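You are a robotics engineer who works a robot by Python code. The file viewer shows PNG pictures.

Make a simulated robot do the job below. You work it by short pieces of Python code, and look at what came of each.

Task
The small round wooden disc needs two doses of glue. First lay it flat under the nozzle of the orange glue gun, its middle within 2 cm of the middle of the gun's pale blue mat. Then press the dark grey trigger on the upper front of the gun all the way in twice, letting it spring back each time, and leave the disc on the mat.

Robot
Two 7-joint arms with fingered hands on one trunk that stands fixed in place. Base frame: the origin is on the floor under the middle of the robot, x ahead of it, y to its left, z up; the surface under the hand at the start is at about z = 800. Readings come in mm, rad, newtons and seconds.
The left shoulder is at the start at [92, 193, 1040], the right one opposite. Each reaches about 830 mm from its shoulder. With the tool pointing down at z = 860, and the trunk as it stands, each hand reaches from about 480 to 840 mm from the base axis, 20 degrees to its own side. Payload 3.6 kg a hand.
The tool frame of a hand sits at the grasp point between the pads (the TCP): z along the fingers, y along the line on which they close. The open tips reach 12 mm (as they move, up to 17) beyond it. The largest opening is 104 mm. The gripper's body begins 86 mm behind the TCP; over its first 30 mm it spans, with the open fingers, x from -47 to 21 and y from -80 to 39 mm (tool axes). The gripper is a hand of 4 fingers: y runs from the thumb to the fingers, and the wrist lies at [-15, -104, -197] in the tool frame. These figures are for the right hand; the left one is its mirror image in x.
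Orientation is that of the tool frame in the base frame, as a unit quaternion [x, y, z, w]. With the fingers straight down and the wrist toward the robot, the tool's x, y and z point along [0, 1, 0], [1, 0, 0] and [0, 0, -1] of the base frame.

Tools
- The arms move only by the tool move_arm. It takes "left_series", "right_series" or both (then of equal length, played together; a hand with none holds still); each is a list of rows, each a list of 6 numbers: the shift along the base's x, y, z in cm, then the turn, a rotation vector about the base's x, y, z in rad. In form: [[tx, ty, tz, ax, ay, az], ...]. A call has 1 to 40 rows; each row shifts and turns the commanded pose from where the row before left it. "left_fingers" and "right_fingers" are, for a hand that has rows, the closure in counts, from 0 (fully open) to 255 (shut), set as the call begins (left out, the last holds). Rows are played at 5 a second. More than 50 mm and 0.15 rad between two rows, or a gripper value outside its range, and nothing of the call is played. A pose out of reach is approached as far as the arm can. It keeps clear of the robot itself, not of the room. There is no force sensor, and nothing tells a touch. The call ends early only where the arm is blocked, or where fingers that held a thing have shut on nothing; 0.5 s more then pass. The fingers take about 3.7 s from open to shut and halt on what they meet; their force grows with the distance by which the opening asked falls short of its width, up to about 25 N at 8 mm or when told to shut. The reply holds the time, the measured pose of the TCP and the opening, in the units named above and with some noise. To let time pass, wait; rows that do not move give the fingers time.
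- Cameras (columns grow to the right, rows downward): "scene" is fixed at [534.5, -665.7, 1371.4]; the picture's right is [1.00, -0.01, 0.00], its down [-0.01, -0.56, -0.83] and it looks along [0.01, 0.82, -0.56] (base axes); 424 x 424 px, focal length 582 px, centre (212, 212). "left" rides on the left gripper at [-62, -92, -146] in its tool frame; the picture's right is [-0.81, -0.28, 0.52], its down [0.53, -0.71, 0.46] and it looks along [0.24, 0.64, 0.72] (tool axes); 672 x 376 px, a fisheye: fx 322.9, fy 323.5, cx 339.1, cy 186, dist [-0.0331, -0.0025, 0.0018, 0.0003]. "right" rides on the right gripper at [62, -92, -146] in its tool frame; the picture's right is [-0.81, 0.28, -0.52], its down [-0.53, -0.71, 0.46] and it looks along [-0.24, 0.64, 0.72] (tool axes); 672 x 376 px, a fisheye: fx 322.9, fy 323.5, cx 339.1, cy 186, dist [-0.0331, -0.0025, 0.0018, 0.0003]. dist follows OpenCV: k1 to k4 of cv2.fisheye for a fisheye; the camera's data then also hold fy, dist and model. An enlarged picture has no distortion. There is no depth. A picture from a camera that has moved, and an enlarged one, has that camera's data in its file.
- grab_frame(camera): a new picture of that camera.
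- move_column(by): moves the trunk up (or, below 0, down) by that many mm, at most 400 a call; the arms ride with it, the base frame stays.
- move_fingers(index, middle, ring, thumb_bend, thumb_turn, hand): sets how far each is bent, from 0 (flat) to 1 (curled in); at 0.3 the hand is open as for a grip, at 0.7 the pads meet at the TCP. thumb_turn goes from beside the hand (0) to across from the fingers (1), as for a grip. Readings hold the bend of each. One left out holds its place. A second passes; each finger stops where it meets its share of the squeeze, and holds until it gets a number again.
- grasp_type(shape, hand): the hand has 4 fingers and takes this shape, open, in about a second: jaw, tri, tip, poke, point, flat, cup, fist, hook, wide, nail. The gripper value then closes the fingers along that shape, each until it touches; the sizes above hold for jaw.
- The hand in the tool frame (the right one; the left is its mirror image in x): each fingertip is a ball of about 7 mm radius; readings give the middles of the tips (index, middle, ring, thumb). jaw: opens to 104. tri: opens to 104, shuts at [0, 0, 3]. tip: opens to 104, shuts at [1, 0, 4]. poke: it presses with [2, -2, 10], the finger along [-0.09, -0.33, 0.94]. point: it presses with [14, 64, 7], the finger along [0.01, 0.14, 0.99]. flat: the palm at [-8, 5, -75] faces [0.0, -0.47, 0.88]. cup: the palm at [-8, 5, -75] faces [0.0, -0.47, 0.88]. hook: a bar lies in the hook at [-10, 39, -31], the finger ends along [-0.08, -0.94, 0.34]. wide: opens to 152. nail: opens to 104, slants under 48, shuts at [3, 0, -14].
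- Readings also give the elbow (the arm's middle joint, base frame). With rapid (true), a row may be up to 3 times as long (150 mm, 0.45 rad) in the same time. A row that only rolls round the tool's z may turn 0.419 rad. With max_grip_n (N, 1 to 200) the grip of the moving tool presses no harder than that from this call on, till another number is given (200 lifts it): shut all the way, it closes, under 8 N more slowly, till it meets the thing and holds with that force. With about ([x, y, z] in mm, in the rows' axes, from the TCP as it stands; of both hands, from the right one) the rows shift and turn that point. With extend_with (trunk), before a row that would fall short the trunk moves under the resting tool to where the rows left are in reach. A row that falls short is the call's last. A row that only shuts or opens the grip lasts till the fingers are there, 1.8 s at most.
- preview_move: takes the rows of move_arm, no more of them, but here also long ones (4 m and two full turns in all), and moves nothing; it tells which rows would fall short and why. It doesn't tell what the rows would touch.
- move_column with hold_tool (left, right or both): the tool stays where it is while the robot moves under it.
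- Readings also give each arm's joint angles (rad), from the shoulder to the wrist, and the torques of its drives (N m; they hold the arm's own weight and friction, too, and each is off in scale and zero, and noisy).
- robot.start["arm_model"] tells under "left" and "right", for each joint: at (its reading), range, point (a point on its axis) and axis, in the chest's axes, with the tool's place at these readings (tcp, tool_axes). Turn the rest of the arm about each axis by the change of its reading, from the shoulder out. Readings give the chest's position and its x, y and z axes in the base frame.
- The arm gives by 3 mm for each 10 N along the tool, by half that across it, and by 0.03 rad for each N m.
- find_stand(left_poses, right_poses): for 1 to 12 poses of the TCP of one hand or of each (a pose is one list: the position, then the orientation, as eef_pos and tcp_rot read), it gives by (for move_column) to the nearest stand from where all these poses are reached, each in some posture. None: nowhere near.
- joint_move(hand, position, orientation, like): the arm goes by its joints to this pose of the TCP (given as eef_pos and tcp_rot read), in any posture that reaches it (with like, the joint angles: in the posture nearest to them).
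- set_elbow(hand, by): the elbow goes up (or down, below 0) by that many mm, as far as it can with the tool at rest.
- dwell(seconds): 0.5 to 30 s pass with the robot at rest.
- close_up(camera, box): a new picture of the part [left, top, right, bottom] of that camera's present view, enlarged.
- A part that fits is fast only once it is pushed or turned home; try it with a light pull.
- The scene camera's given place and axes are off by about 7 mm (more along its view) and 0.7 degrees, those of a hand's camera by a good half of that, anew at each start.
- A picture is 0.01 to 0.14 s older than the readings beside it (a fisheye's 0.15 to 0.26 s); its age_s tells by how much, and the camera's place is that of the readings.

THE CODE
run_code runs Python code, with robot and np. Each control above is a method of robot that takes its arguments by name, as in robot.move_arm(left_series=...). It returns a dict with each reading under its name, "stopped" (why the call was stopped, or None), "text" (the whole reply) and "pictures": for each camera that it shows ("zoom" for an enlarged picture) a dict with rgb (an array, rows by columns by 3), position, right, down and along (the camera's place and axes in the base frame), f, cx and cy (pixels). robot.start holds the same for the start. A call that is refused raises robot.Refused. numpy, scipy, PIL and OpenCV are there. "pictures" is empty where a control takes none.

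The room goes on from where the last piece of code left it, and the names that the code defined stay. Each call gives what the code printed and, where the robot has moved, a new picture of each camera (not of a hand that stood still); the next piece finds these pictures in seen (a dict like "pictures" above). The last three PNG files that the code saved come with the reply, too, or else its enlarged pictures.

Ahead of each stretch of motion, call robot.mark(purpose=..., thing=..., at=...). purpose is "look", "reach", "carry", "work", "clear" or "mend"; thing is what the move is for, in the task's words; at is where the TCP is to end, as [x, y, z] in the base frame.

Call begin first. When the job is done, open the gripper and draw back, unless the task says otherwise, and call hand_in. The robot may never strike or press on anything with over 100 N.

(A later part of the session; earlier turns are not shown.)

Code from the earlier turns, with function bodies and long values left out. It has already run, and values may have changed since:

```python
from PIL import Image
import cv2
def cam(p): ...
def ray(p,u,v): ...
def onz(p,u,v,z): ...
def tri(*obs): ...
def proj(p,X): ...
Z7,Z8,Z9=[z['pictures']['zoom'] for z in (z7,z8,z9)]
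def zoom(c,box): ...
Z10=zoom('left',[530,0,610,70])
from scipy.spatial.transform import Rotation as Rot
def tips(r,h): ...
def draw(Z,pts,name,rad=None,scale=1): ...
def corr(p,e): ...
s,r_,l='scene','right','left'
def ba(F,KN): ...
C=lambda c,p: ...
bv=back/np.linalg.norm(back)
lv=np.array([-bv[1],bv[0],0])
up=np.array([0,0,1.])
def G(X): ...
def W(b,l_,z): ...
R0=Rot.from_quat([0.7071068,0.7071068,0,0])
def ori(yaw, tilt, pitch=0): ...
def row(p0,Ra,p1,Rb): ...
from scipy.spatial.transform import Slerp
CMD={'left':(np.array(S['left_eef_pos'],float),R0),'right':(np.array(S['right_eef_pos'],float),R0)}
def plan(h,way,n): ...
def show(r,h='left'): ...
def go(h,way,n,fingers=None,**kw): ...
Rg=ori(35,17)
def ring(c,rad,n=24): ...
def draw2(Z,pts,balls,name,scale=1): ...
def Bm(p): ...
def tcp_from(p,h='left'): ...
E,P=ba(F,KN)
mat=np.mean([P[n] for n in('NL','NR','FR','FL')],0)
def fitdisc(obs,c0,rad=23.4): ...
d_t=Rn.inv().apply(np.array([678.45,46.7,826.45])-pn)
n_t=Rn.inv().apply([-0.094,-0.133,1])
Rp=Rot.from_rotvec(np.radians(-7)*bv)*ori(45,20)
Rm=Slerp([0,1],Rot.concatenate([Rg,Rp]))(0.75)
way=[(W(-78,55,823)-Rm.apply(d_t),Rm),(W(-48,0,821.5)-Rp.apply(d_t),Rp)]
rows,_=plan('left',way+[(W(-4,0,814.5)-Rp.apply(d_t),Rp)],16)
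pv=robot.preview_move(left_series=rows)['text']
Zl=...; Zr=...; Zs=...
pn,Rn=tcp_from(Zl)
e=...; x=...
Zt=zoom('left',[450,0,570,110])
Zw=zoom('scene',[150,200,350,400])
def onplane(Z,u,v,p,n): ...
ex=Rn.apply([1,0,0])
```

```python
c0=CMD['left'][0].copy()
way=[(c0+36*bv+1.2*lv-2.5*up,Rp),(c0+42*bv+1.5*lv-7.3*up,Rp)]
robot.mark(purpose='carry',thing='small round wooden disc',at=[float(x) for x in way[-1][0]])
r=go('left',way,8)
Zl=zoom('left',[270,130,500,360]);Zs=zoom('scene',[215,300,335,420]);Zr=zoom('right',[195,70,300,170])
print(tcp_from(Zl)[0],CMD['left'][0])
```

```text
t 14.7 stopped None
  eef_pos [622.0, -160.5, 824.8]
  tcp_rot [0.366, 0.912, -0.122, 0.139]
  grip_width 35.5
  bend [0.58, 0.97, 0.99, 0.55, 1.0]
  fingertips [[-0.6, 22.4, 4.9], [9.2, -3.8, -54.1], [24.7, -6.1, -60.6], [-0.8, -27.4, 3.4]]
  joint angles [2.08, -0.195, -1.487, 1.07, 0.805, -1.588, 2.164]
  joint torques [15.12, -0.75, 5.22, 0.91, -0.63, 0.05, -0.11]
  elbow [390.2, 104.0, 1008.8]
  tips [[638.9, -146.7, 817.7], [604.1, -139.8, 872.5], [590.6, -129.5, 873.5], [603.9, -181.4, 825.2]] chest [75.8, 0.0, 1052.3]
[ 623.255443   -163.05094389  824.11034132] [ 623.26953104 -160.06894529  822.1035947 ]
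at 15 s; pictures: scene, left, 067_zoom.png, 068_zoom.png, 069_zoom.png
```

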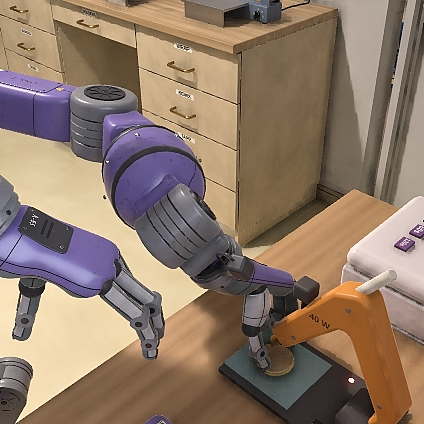

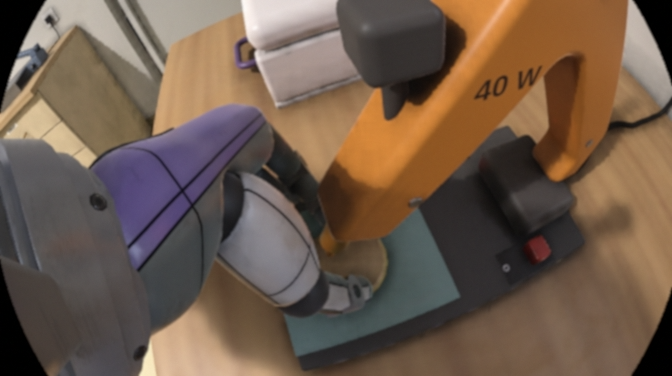

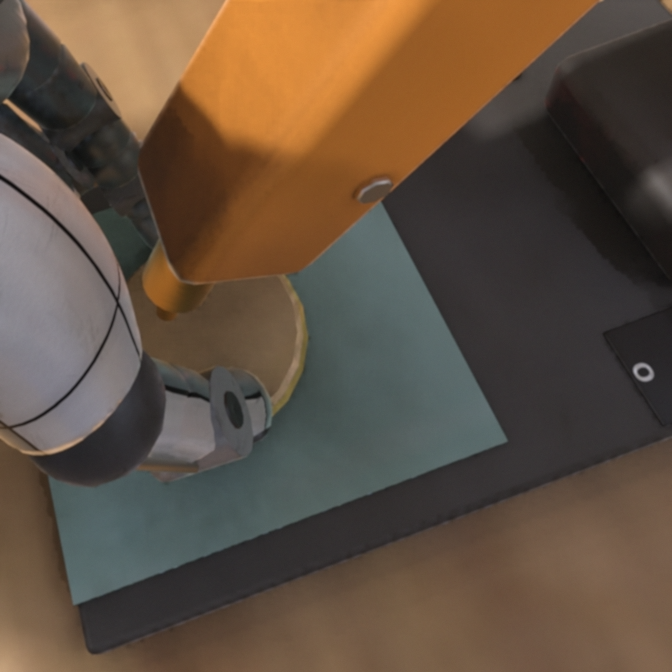

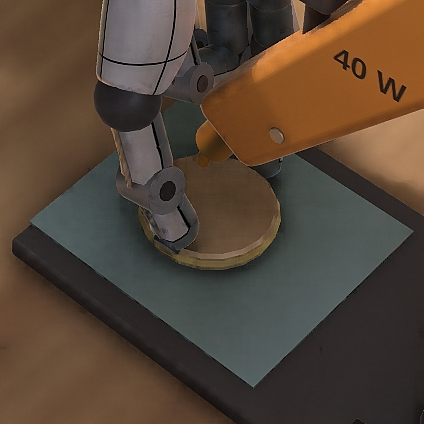

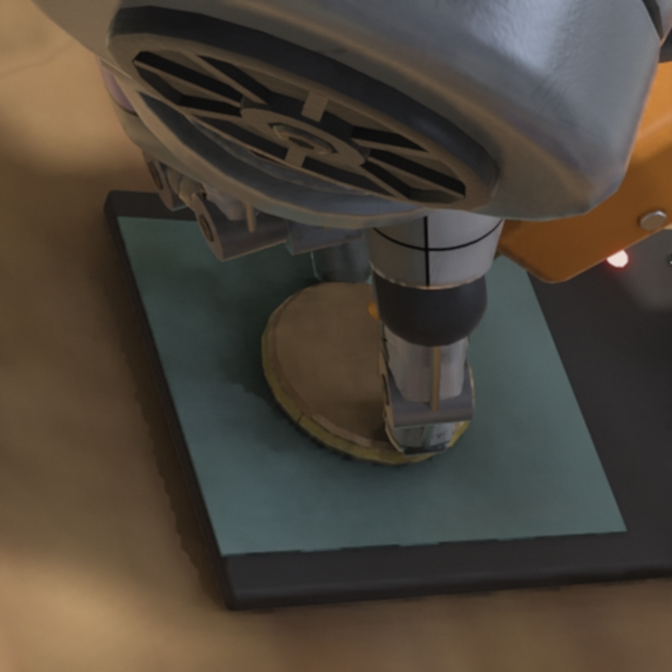

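```python
robot.mark(purpose='clear',thing='small round wooden disc',at=[float(x) for x in W(-62,0,880)])
r=robot.move_arm(left_series=[[0,0,0,0,0,0],[0,0,0.2,0,0,0]],left_fingers=96)
CMD['left']=(CMD['left'][0]+[0,0,2],CMD['left'][1]);show(r)
Zl=zoom('left',[270,130,500,360]);Zs=zoom('scene',[215,300,335,420]);Zr=zoom('right',[195,70,300,170])
```

```text
t 16.6 stopped None
  eef_pos [621.9, -162.0, 824.6]
  tcp_rot [0.365, 0.913, -0.122, 0.137]
  grip_width 67.4
  bend [0.43, 0.93, 0.95, 0.45, 1.0]
  fingertips [[0.1, 42.5, 3.6], [9.3, -4.0, -47.3], [25.7, -7.2, -55.7], [1.0, -39.8, 3.5]]
  joint angles [2.084, -0.197, -1.484, 1.066, 0.81, -1.593, 2.159]
  joint torques [16.39, -0.45, 6.08, 0.35, -0.83, 0.09, -0.19]
  elbow [389.4, 105.0, 1006.4]
  tips [[652.1, -133.2, 816.0], [605.0, -143.7, 866.1], [590.0, -132.8, 868.7], [593.9, -190.5, 825.9]] chest [75.9, -0.1, 1052.3]
at 17 s; pictures: scene, left, 072_zoom.png, 073_zoom.png, 074_zoom.png
```

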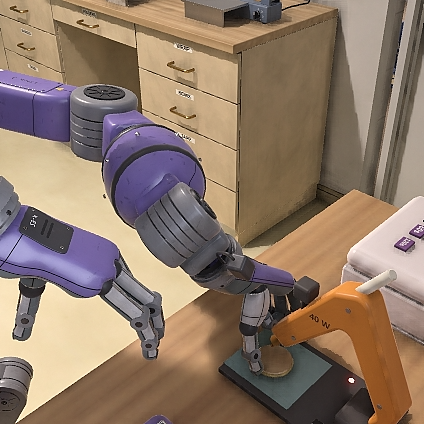

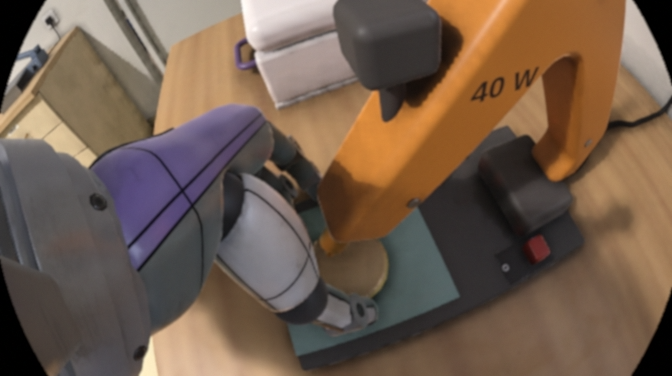

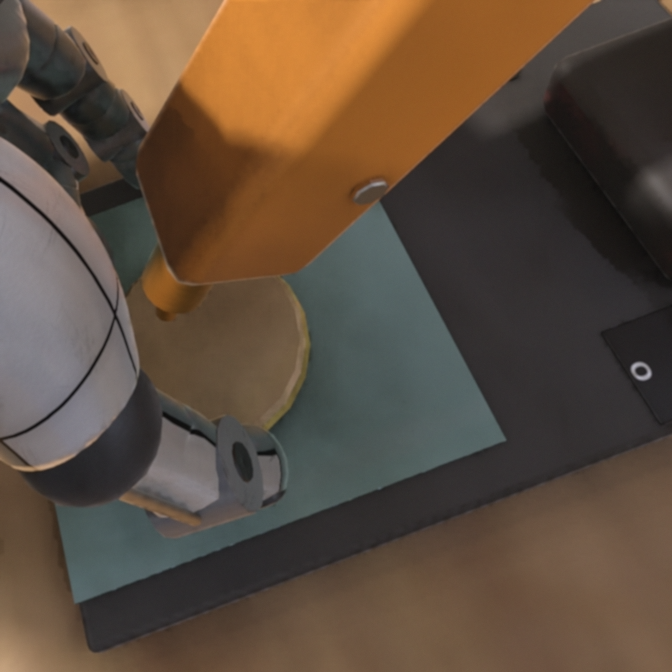

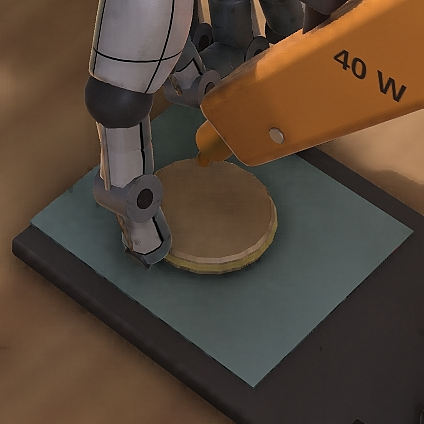

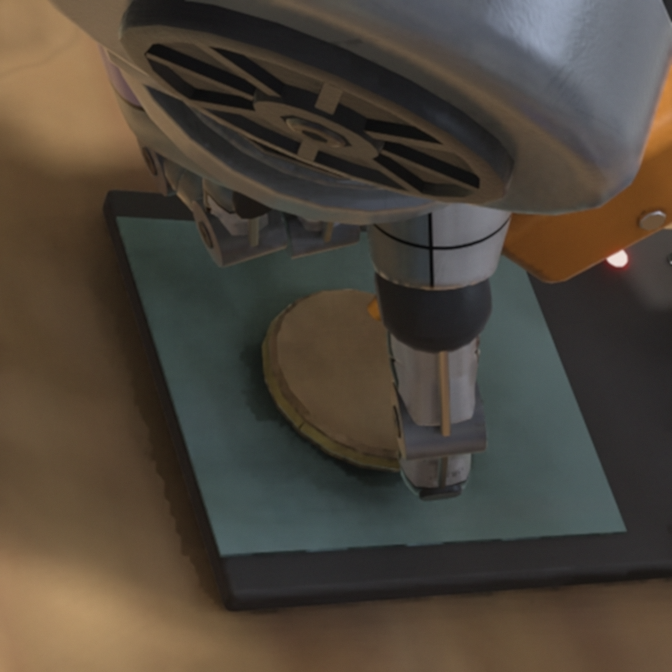

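```python
x,e=fitdisc([(C(s,Zs),[(165,167),(185,160),(245,170),(268,198),(270,215),(255,244),(215,257),(180,252)]),(C(l,Zl),[(280,282),(298,320),(299,355),(283,398),(262,420)]),(C(r_,Zr),[(277,340),(290,308),(330,291),(290,385),(335,428),(375,443)])],[620,-165,815])
print(x,e,G(x[:3]));DISC=x[:3]
TR=np.array([643.6,-191.5,958.6]);pk=np.array([-2,-2,10.])
def ori2(yaw,tilt,pitch): return Rot.from_euler('z',yaw,degrees=True)*Rot.from_euler('y',-pitch,degrees=True)*Rot.from_euler('x',-tilt,degrees=True)*R0
c0=CMD['left'][0].copy()
for yaw,tilt,pitch in((45,8,15),(45,10,5),(35,8,10),(55,10,10)):
    Rq=ori2(yaw,tilt,pitch);Rh=Slerp([0,1],Rot.concatenate([Rp,Rq]))(0.6)
    way=[(c0-22*bv+16*up,Rp),(W(-45,0,930),Rh),(W(-20,0,990),Rq),(TR+15*up-Rq.apply(pk),Rq),(TR-18*up-Rq.apply(pk),Rq)]
    rows,_=plan('left',way,20)
    print(yaw,tilt,pitch,Rq.apply([0.09,-0.33,0.94]).round(2),(way[-1][0]+Rq.apply([15,-104,-197])).round(),robot.preview_move(left_series=rows)['text'])
```

```text
[ 618.053 -167.751  815.347    0.024   -0.047   22.07 ] 1.1732214310871498 [ -5.5  -2.3 815.3]
45 8 15 [-0.02 -0.08 -1.  ] [ 505. -266. 1110.] left hand would fall short: row 13, 14, 15, 16 (row 13: the arm would meet the robot's body; short by 12.0 mm and 0.035 rad; no clear posture reaches the last pose from here; it does with the tool turned by [-0.349, -0.349, -0.14] rad about the base axes; with extend_with the robot looks for a place from which the rows are in reach)
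left fingertips at the last pose, as now bent (base frame): [[670.0, -161.0, 958.0], [618.0, -191.0, 994.0], [603.0, -182.0, 998.0], [614.0, -218.0, 938.0]]
45 10 5 [-0.12 -0.23 -0.97] [ 522. -238. 1132.] left hand would fall short: row 14, 15, 16 (row 14: the arm would meet the robot's body; short by 12.0 mm and 0.017 rad; no clear posture reaches the last pose from here; it does with the tool turned by [-0.367, -0.367, -0.052] rad about the base axes; with extend_with the robot looks for a place from which the rows are in reach)
left fingertips at the last pose, as now bent (base frame): [[672.0, -160.0, 951.0], [624.0, -183.0, 995.0], [609.0, -173.0, 1000.0], [614.0, -217.0, 944.0]]
35 8 10 [-0.11 -0.13 -0.99] [ 506. -232. 1122.] left hand would fall short: row 15, 16 (row 15: the arm would meet the robot's body; short by 18.0 mm and 0.0 rad; no clear posture reaches the last pose from here; it does with the tool turned by [-0.209, -0.14, -0.052] rad about the base axes; with extend_with the robot looks for a place from which the rows are in reach)
left fingertips at the last pose, as now bent (base frame): [[676.0, -166.0, 954.0], [623.0, -184.0, 995.0], [610.0, -172.0, 1000.0], [610.0, -212.0, 941.0]]
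55 10 10 [-0.03 -0.18 -0.98] [ 523. -272. 1121.] left hand would fall short: row 12, 13, 14, 15, 16, 19 (row 12: the arm would meet the robot's body; short by 11.0 mm and 0.017 rad; no clear posture reaches the last pose from here; it does with the tool turned by [-0.297, -0.419, -0.087] rad about the base axes; with extend_with the robot looks for a place from which the rows are in reach)
left fingertips at the last pose, as now bent (base frame): [[665.0, -156.0, 954.0], [620.0, -190.0, 994.0], [603.0, -183.0, 999.0], [618.0, -222.0, 941.0]]
at 17 s; pictures: scene
```

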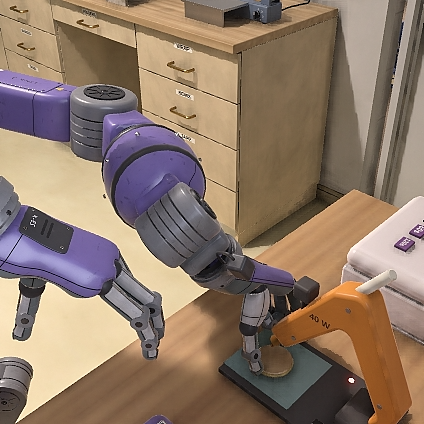

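```python
for yaw,tilt,pitch in((15,10,15),(5,8,15),(-5,8,15),(-15,8,15)):
    Rq=ori2(yaw,tilt,pitch);Rh=Slerp([0,1],Rot.concatenate([Rp,Rq]))(0.6)
    way=[(c0-22*bv+16*up,Rp),(W(-50,0,930),Rh),(W(-20,0,990),Rq),(TR+15*up-Rq.apply(pk),Rq),(TR-18*up-Rq.apply(pk),Rq)]
    rows,_=plan('left',way,20)
    print(yaw,tilt,pitch,Rq.apply([0.09,-0.33,0.94]).round(2),(way[-1][0]+Rq.apply([15,-104,-197])).round(),robot.preview_move(left_series=rows)['text'])
```

```text
15 10 15 [-0.05 -0.09 -0.99] [ 485. -180. 1108.] every row is in reach
left fingertips at the last pose, as now bent (base frame): [[682.0, -179.0, 958.0], [622.0, -177.0, 993.0], [613.0, -161.0, 997.0], [605.0, -199.0, 938.0]]
5 8 15 [-0.07 -0.05 -1.  ] [ 489. -159. 1110.] every row is in reach
left fingertips at the last pose, as now bent (base frame): [[684.0, -186.0, 958.0], [625.0, -175.0, 994.0], [619.0, -159.0, 998.0], [604.0, -193.0, 938.0]]
-5 8 15 [-0.08 -0.04 -1.  ] [ 497. -133. 1110.] every row is in reach
left fingertips at the last pose, as now bent (base frame): [[684.0, -193.0, 958.0], [628.0, -172.0, 994.0], [625.0, -155.0, 998.0], [605.0, -186.0, 938.0]]
-15 8 15 [-0.08 -0.02 -1.  ] [ 510. -108. 1110.] every row is in reach
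left fingertips at the last pose, as now bent (base frame): [[683.0, -200.0, 958.0], [632.0, -170.0, 994.0], [632.0, -152.0, 999.0], [606.0, -180.0, 938.0]]
at 17 s; pictures: scene
```

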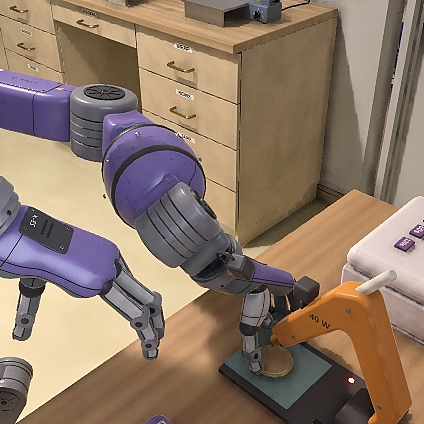

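```python
Rq=ori2(10,8,15);Rh=Slerp([0,1],Rot.concatenate([Rp,Rq]))(0.6)
Rh2=Slerp([0,1],Rot.concatenate([Rp,Rq]))(0.92)
hover=TR+22*up-Rq.apply(pk)
way=[(c0-22*bv+18*up,Rp),(W(-45,0,925),Rh),(W(-18,0,984),Rh2),(hover,Rq)]
rows,_=plan('left',way,16)
pv=robot.preview_move(left_series=rows)['text'];print(pv)
if 'every row is in reach' in pv:
    robot.mark(purpose='reach',thing='dark grey trigger',at=[float(x) for x in hover])
    r=go('left',way,16)
    if not r['stopped']:
        r=robot.grasp_type(shape='poke',hand='left');show(r)
    Zl=zoom('left',[270,170,470,370]);Zs=zoom('scene',[255,215,355,315]);Zd=zoom('scene',[215,300,335,420])
    pn,Rn=tcp_from(Zl);print(pn,hover)
```

```text
every row is in reach
left fingertips at the last pose, as now bent (base frame): [[683.0, -183.0, 998.0], [624.0, -177.0, 1034.0], [617.0, -161.0, 1039.0], [605.0, -196.0, 978.0]]
t 20.3 stopped None
  eef_pos [640.0, -188.8, 990.7]
  tcp_rot [0.643, 0.752, 0.055, 0.136]
  grip_width 66.8
  bend [0.44, 0.93, 0.95, 0.45, 1.0]
  fingertips [[0.3, 38.1, 4.2], [9.3, -4.0, -47.3], [25.7, -7.2, -55.7], [1.0, -39.8, 3.5]]
  joint angles [2.463, -0.227, -1.559, 1.052, 0.93, -1.429, 1.52]
  joint torques [15.21, 3.15, 5.62, -1.5, -1.14, 0.08, -0.08]
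  elbow [378.1, 89.9, 1119.7]
  tips [[677.4, -182.5, 996.5], [621.9, -176.0, 1033.7], [614.3, -159.6, 1038.7], [603.0, -194.8, 977.0]] chest [76.5, -0.3, 1051.5]
t 21.9 stopped None
  eef_pos [639.9, -188.4, 990.5]
  tcp_rot [0.643, 0.752, 0.055, 0.136]
  grip_width 0.0
  bend [0.67, 0.9, 0.92, 1.0, 0.92]
  fingertips [[-2.1, 4.8, 3.5], [8.4, -3.7, -42.1], [25.2, -6.8, -50.7], [-11.5, 0.5, -38.1]]
  joint angles [2.463, -0.225, -1.559, 1.056, 0.929, -1.429, 1.524]
  joint torques [15.96, 3.08, 5.75, -1.72, -1.01, 0.15, -0.19]
  elbow [378.3, 95.6, 1119.1]
  tips [[645.7, -190.0, 988.7], [623.6, -176.9, 1028.7], [616.0, -160.1, 1033.9], [631.5, -196.1, 1028.6]] chest [76.5, -0.2, 1051.5]
[ 640.81654438 -188.18771374  990.69008803] [ 642.46379667 -188.2760535   990.41403133]
at 22 s; pictures: scene, left, 089_zoom.png, 090_zoom.png, 091_zoom.png
```

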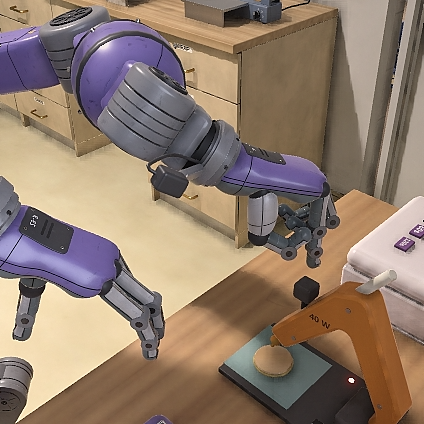

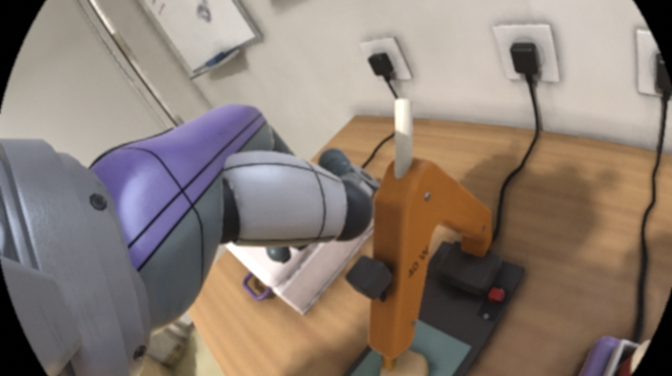

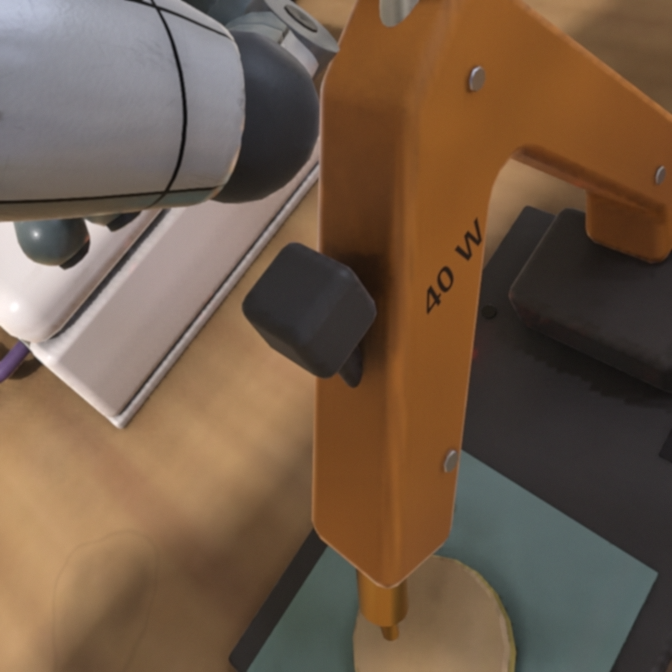

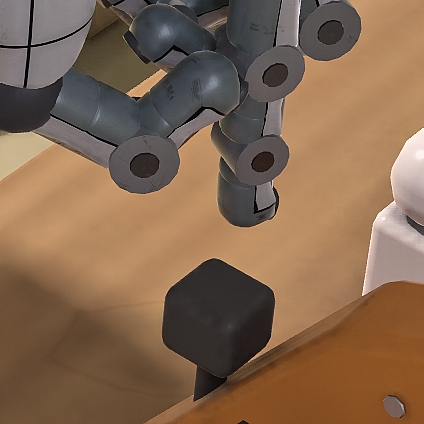

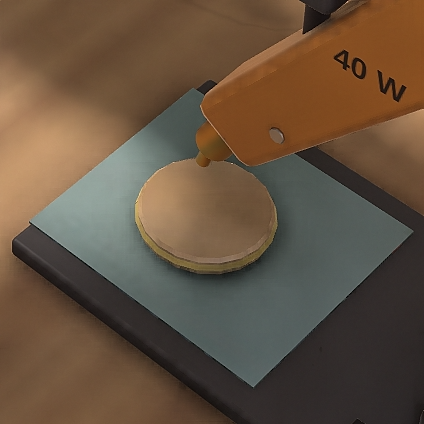

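```python
ft,e=tri((C(s,Zs),247,199),(C(l,Zl),51,232));print('tip',ft,e,tips(r,'left')[0])
tt,e=tri((C(s,Zs),219,286),(C(l,Zl),296,293));print('top',tt,e)
tc,e=tri((C(s,Zs),218.5,318),(C(l,Zl),309.5,310));print('centre',tc,e)
x,e=fitdisc([(C(s,Zd),[(165,167),(185,160),(245,170),(268,198),(270,215),(255,244),(215,257),(180,252),(150,232),(140,205)]),(C(l,Zl),[(440,558),(480,578),(503,615),(510,660),(355,650)])],[620,-165,815]);print(G(x[:3]),x,e)
Zs0=Zs;Zd0=Zd
Zb=zoom('left',[410,220,540,350]);Zb2=zoom('scene',[320,350,394,424]);Zr=zoom('right',[190,0,420,180])
```

```text
tip [ 660.8 -144.4  968.8] [15.6, 15.6] [ 645.71766543 -189.98000948  988.66742284]
top [ 643.5 -189.3  957.6] [0.4, 0.4]
centre [ 644.9 -188.7  947.2] [0.5, 0.5]
[ -6.7  -1.3 813.4] [ 617.908 -166.137  813.388   -0.013    0.031   23.381] 1.3260068422256701
at 22 s; pictures: 093_zoom.png, 094_zoom.png, 095_zoom.png
```

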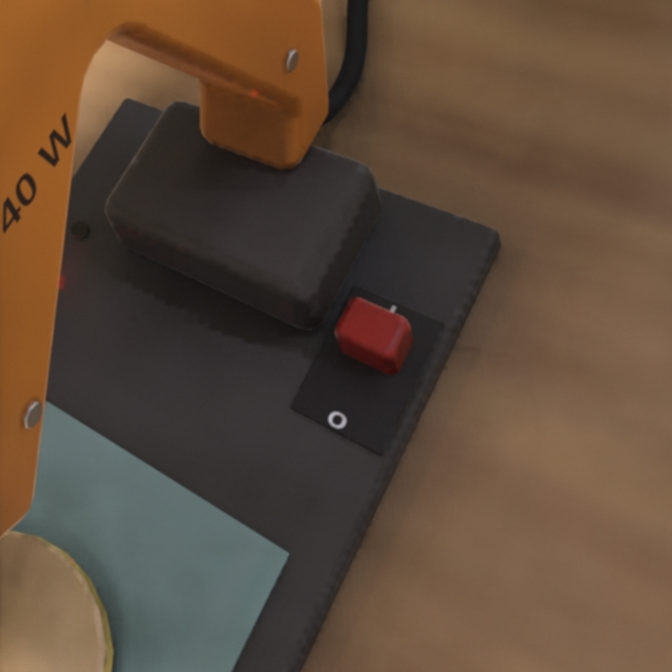

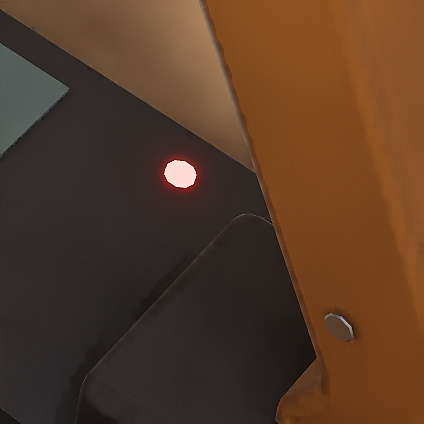

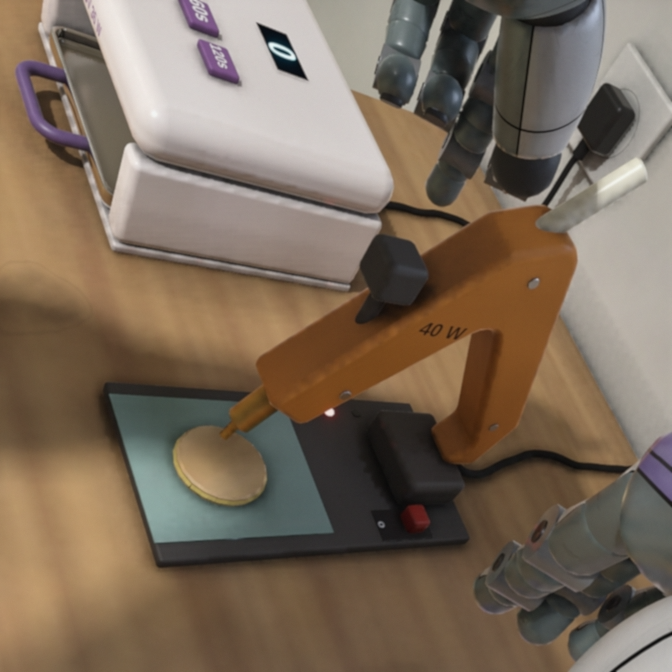

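```python
ft,e=tri((C(s,Zs),247,199),(C(r_,Zr),443,186));print('tip',ft,e)
tt,e=tri((C(s,Zs),219,286),(C(r_,Z8),402,288));print('top',tt,e)
Zr0=zoom('right',[270,0,370,90]);Zs1=zoom('scene',[272,255,342,325])
pts=[tt+k*up for k in range(-50,40,5)]
draw2(C(r_,Zr0),pts,[ft],'a.png');draw2(C(s,Zs1),pts,[ft],'b.png',2)
```

```text
tip [ 647.6 -191.9  988.9] [0.4, 0.4]
top [ 643.1 -191.4  958.9] [0.7, 0.7]
at 22 s; pictures: a.png, b.png
```

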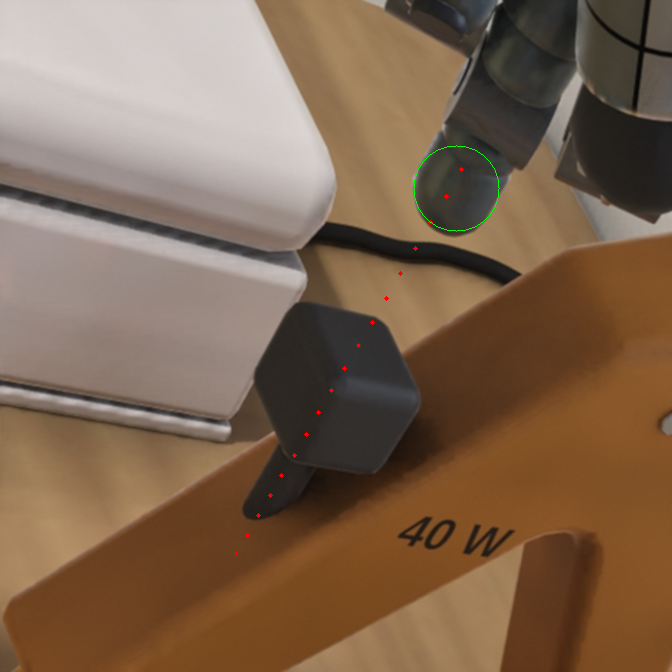

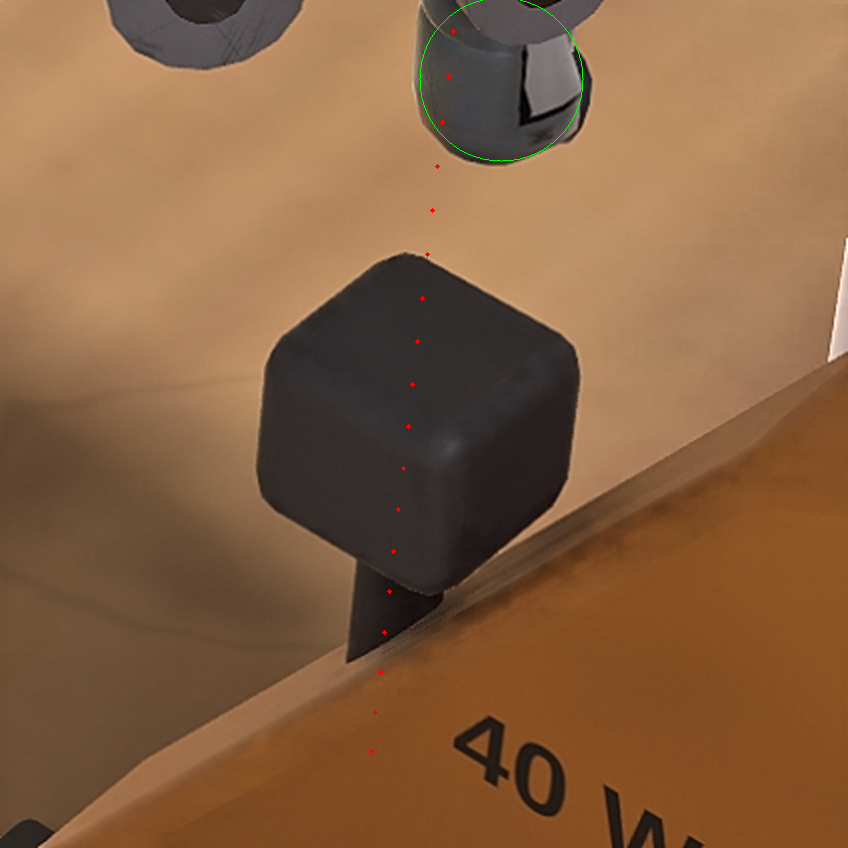

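```python
touch=CMD['left'][0]+np.array([-5,0.5,-22.8])
robot.mark(purpose='work',thing='dark grey trigger',at=[float(x) for x in touch-10*up])
r=go('left',[(touch+6*up,Rq),(touch-10*up,Rq)],8,max_grip_n=200)
def look():
    a=zoom('right',[270,0,370,90]);b=zoom('scene',[272,255,342,325]);c=zoom('right',[215,70,335,150])
    draw2(C(r_,a),pts,[],'a.png');draw2(C(s,b),pts,[],'b.png',2);Image.fromarray(c['rgb']).save('c.png')
    print('tcp',tcp_from(robot.grab_frame(camera='left')['pictures']['left'])[0].round(1),'cmd',CMD['left'][0].round(1))
    return a,b,c
L1=look()
```

```text
t 24.0 stopped None
  eef_pos [637.0, -188.7, 959.4]
  tcp_rot [0.643, 0.751, 0.055, 0.138]
  grip_width 0.0
  bend [0.71, 0.93, 0.95, 1.0, 1.0]
  fingertips [[-3.1, -0.7, 2.7], [9.2, -3.8, -47.5], [24.5, -7.2, -56.6], [-6.4, -3.0, -41.8]]
  joint angles [2.407, -0.208, -1.588, 1.124, 0.878, -1.429, 1.588]
  joint torques [13.29, 1.77, 5.1, -1.14, -0.25, -0.03, -0.23]
  elbow [387.5, 98.1, 1102.5]
  tips [[637.5, -192.1, 957.1], [618.9, -175.8, 1002.6], [611.1, -160.5, 1008.3], [623.4, -191.5, 999.4]] chest [76.3, -0.1, 1051.6]
tcp [ 637.5 -188.1  959.3] cmd [ 637.5 -187.8  957.6]
at 24 s; pictures: scene, left, a.png, b.png, c.png
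```

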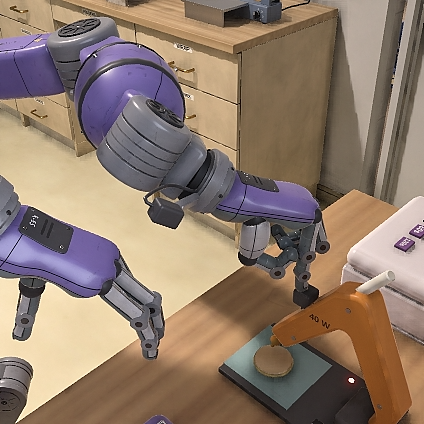

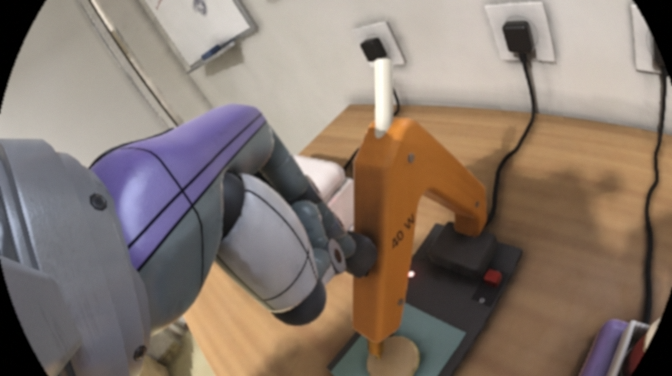

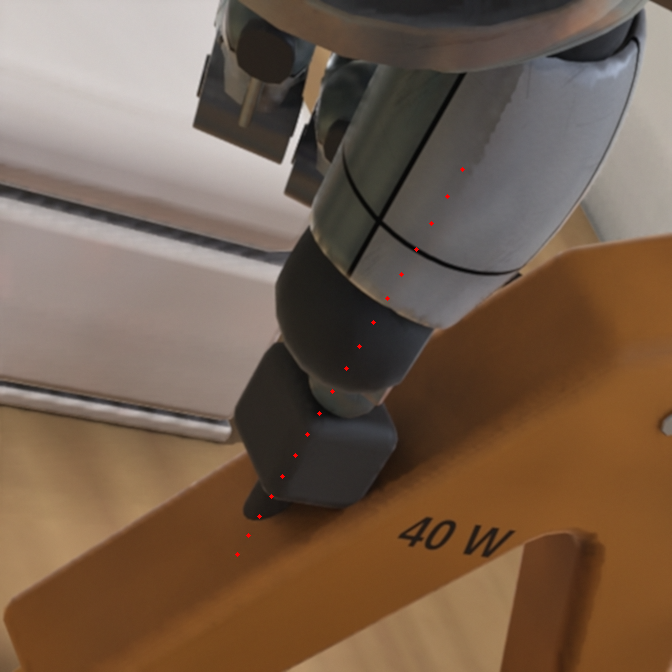

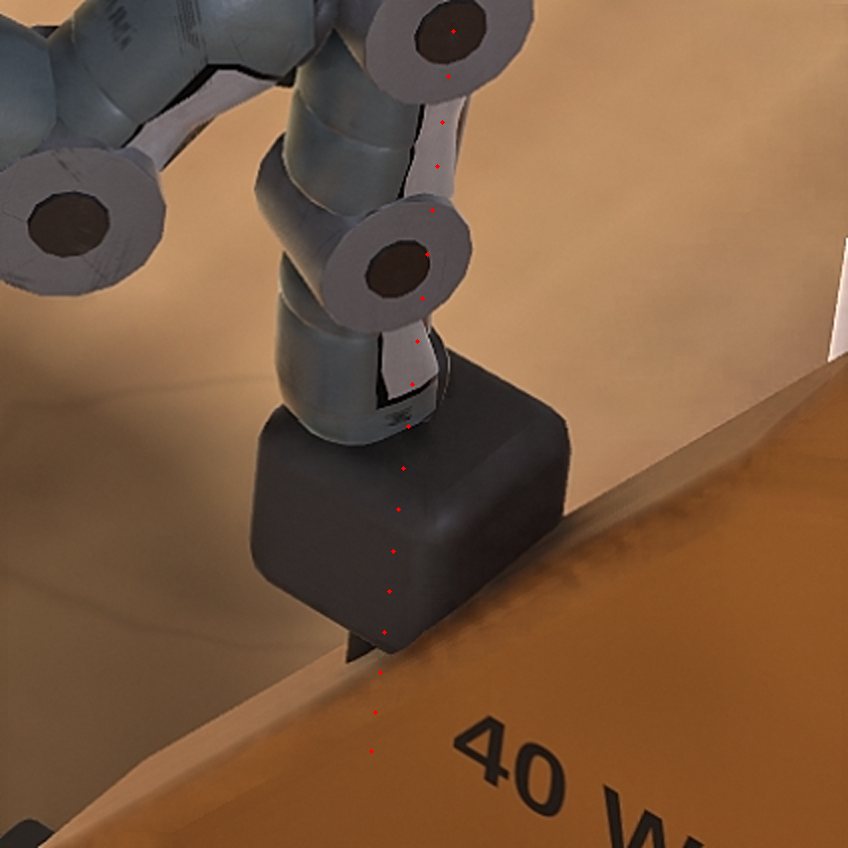

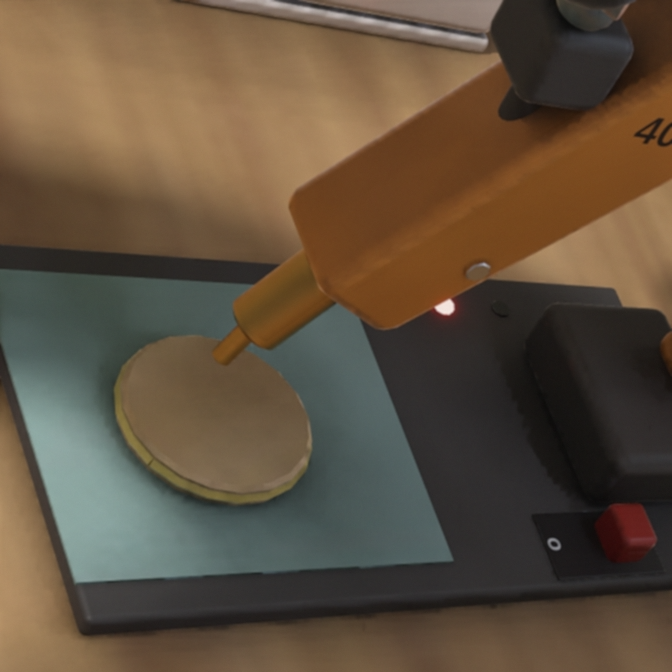

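```python
robot.mark(purpose='work',thing='dark grey trigger',at=[float(x) for x in touch-16*up])
r=go('left',[(touch-16*up+[0.7,0,0],Rq)],3)
L2=look()
```

```text
t 25.1 stopped None
  eef_pos [638.1, -188.5, 957.4]
  tcp_rot [0.644, 0.75, 0.056, 0.14]
  grip_width 0.0
  bend [0.71, 0.93, 0.95, 1.0, 1.0]
  fingertips [[-2.4, -0.4, 3.5], [9.2, -3.8, -47.5], [24.5, -7.2, -56.6], [-6.4, -3.0, -41.8]]
  joint angles [2.402, -0.204, -1.59, 1.129, 0.871, -1.426, 1.592]
  joint torques [11.15, 3.1, 3.42, -1.63, 0.03, -0.62, -0.33]
  elbow [387.1, 101.1, 1099.8]
  tips [[639.0, -191.3, 954.3], [619.9, -175.5, 1000.5], [612.1, -160.2, 1006.1], [624.3, -191.2, 997.4]] chest [75.1, 0.1, 1051.4]
tcp [ 636.6 -188.9  957.9] cmd [ 638.2 -187.8  951.6]
at 25 s; pictures: scene, a.png, b.png, c.png
```

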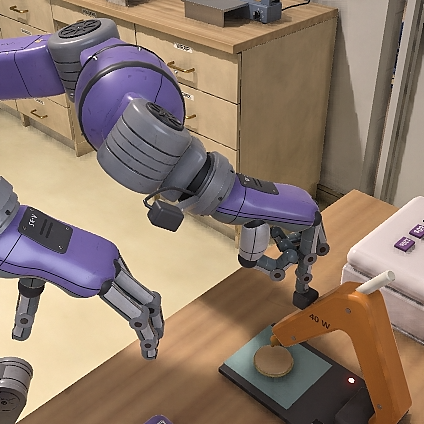

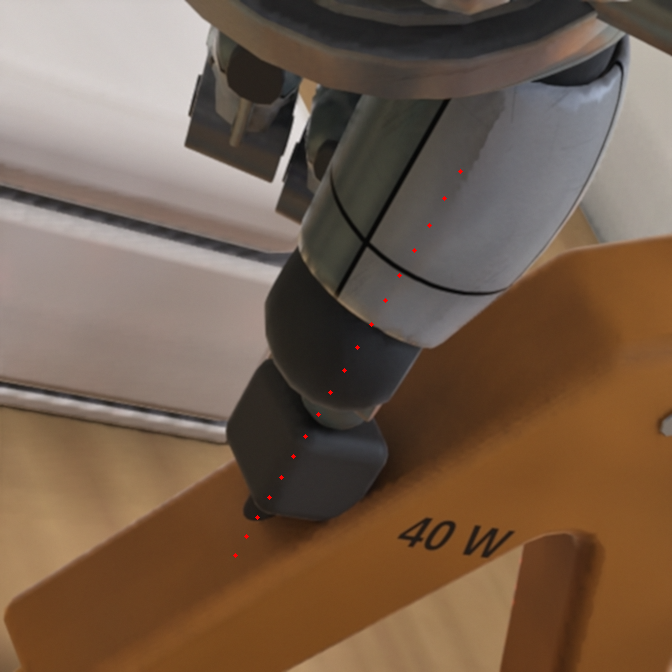

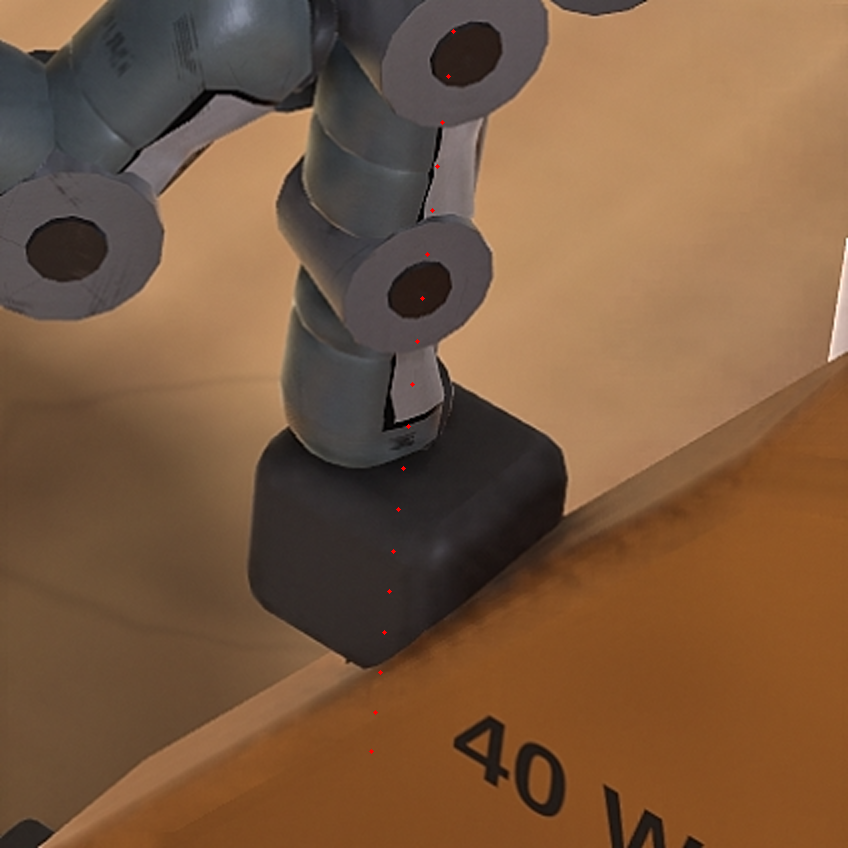

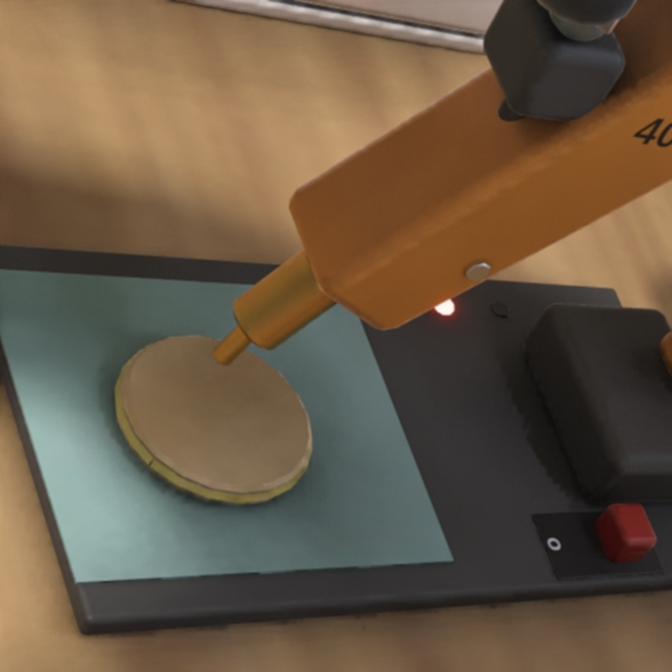

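```python
robot.mark(purpose='work',thing='dark grey trigger',at=[float(x) for x in touch-19*up])
r=go('left',[(touch-19*up+[1,0,0],Rq)],2)
L3=look()
def shift(A,B,box):
    x0,y0,x1,y1=box;a=cv2.cvtColor(A['rgb'],cv2.COLOR_RGB2GRAY).astype(np.float32);b=cv2.cvtColor(B['rgb'],cv2.COLOR_RGB2GRAY).astype(np.float32)
    a=cv2.resize(a,None,fx=4,fy=4,interpolation=cv2.INTER_CUBIC);b=cv2.resize(b,None,fx=4,fy=4,interpolation=cv2.INTER_CUBIC)
    m=cv2.matchTemplate(b,a[4*y0:4*y1,4*x0:4*x1],cv2.TM_CCOEFF_NORMED);_,v,_,loc=cv2.minMaxLoc(m)
    return (loc[0]/4-x0),round((loc[1]/4-y0)/4.15,2),round(v,3)
for L in(L1,L2,L3):print('travel',shift(Zs1,L[1],(118,220,150,265)))
```

```text
t 26.0 stopped None
  eef_pos [638.2, -188.4, 956.9]
  tcp_rot [0.643, 0.75, 0.058, 0.141]
  grip_width 0.0
  bend [0.71, 0.93, 0.95, 1.0, 1.0]
  fingertips [[-1.9, 0.0, 2.6], [9.2, -3.8, -47.5], [24.5, -7.2, -56.6], [-6.4, -3.0, -41.8]]
  joint angles [2.398, -0.204, -1.59, 1.131, 0.866, -1.424, 1.595]
  joint torques [8.77, 2.25, 2.19, -1.52, 0.61, -0.77, -0.4]
  elbow [387.1, 101.1, 1099.8]
  tips [[639.2, -190.5, 954.7], [619.8, -175.5, 999.9], [611.9, -160.2, 1005.6], [624.2, -191.2, 996.8]] chest [74.8, 0.2, 1051.4]
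tcp [ 638.4 -188.4  956.1] cmd [ 638.5 -187.8  948.6]
travel (-3.25, 8.61, 0.994)
travel (-4.5, 11.99, 0.987)
travel (-4.5, 11.99, 0.985)
at 26 s; pictures: scene, a.png, b.png, c.png
```

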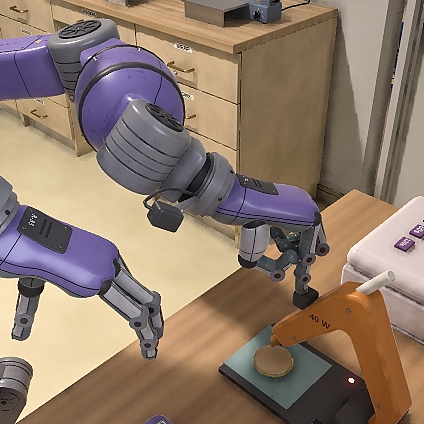

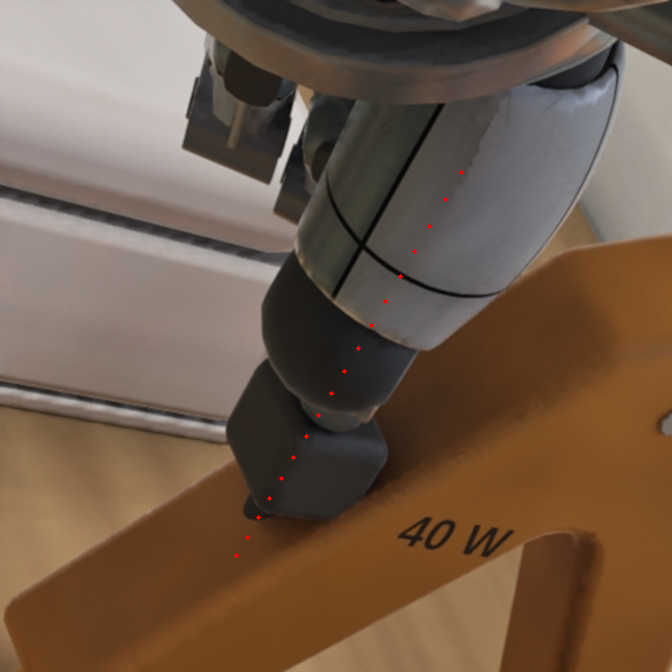

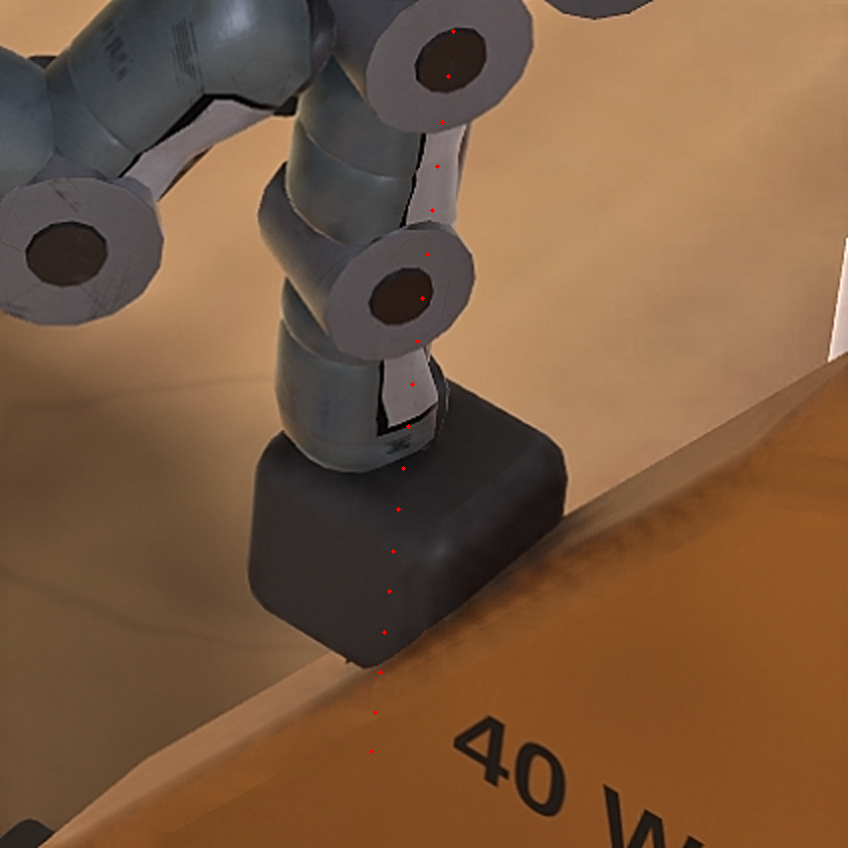

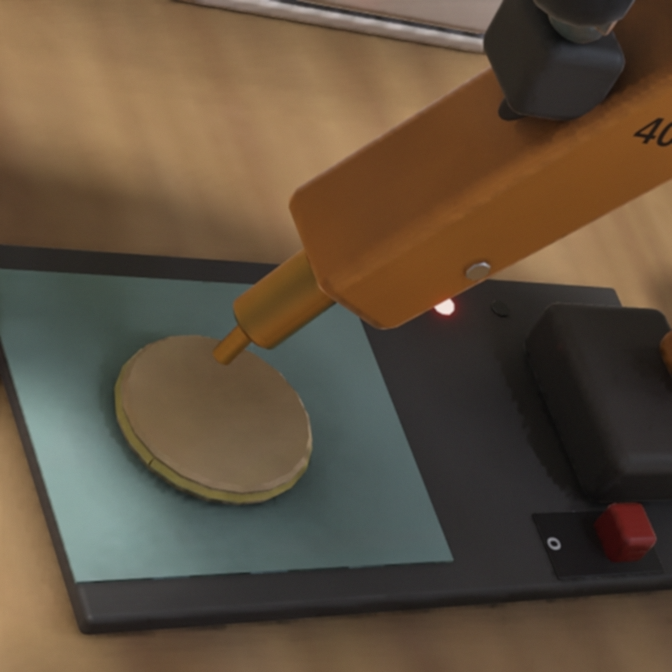

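```python
top=touch+5*up+[2.5,0,0]
robot.mark(purpose='work',thing='dark grey trigger',at=[float(x) for x in top])
r=go('left',[(touch+[1,0,0],Rq),(top,Rq)],4)
L4=look();print('travel',shift(Zs1,L4[1],(118,220,150,265)))
Image.fromarray(zoom('right',[190,0,420,180])['rgb']).save('a.png')
```

```text
t 27.2 stopped None
  eef_pos [637.5, -188.9, 973.7]
  tcp_rot [0.643, 0.751, 0.055, 0.137]
  grip_width 0.0
  bend [0.7, 0.93, 0.95, 1.0, 1.0]
  fingertips [[-2.6, 3.4, 4.2], [9.2, -3.8, -47.5], [24.5, -7.2, -56.6], [-6.4, -3.0, -41.8]]
  joint angles [2.438, -0.215, -1.58, 1.096, 0.909, -1.426, 1.562]
  joint torques [15.26, 2.48, 5.77, -1.37, -1.17, 0.16, -0.11]
  elbow [383.9, 98.0, 1109.5]
  tips [[642.2, -191.3, 970.9], [619.5, -176.1, 1016.9], [611.7, -160.7, 1022.7], [623.9, -191.8, 1013.8]] chest [75.5, 0.1, 1051.6]
tcp [ 638.9 -189.   973.7] cmd [ 640.  -187.8  972.6]
travel (0.0, 0.0, 0.998)
at 27 s; pictures: scene, left, b.png, c.png, a.png
```

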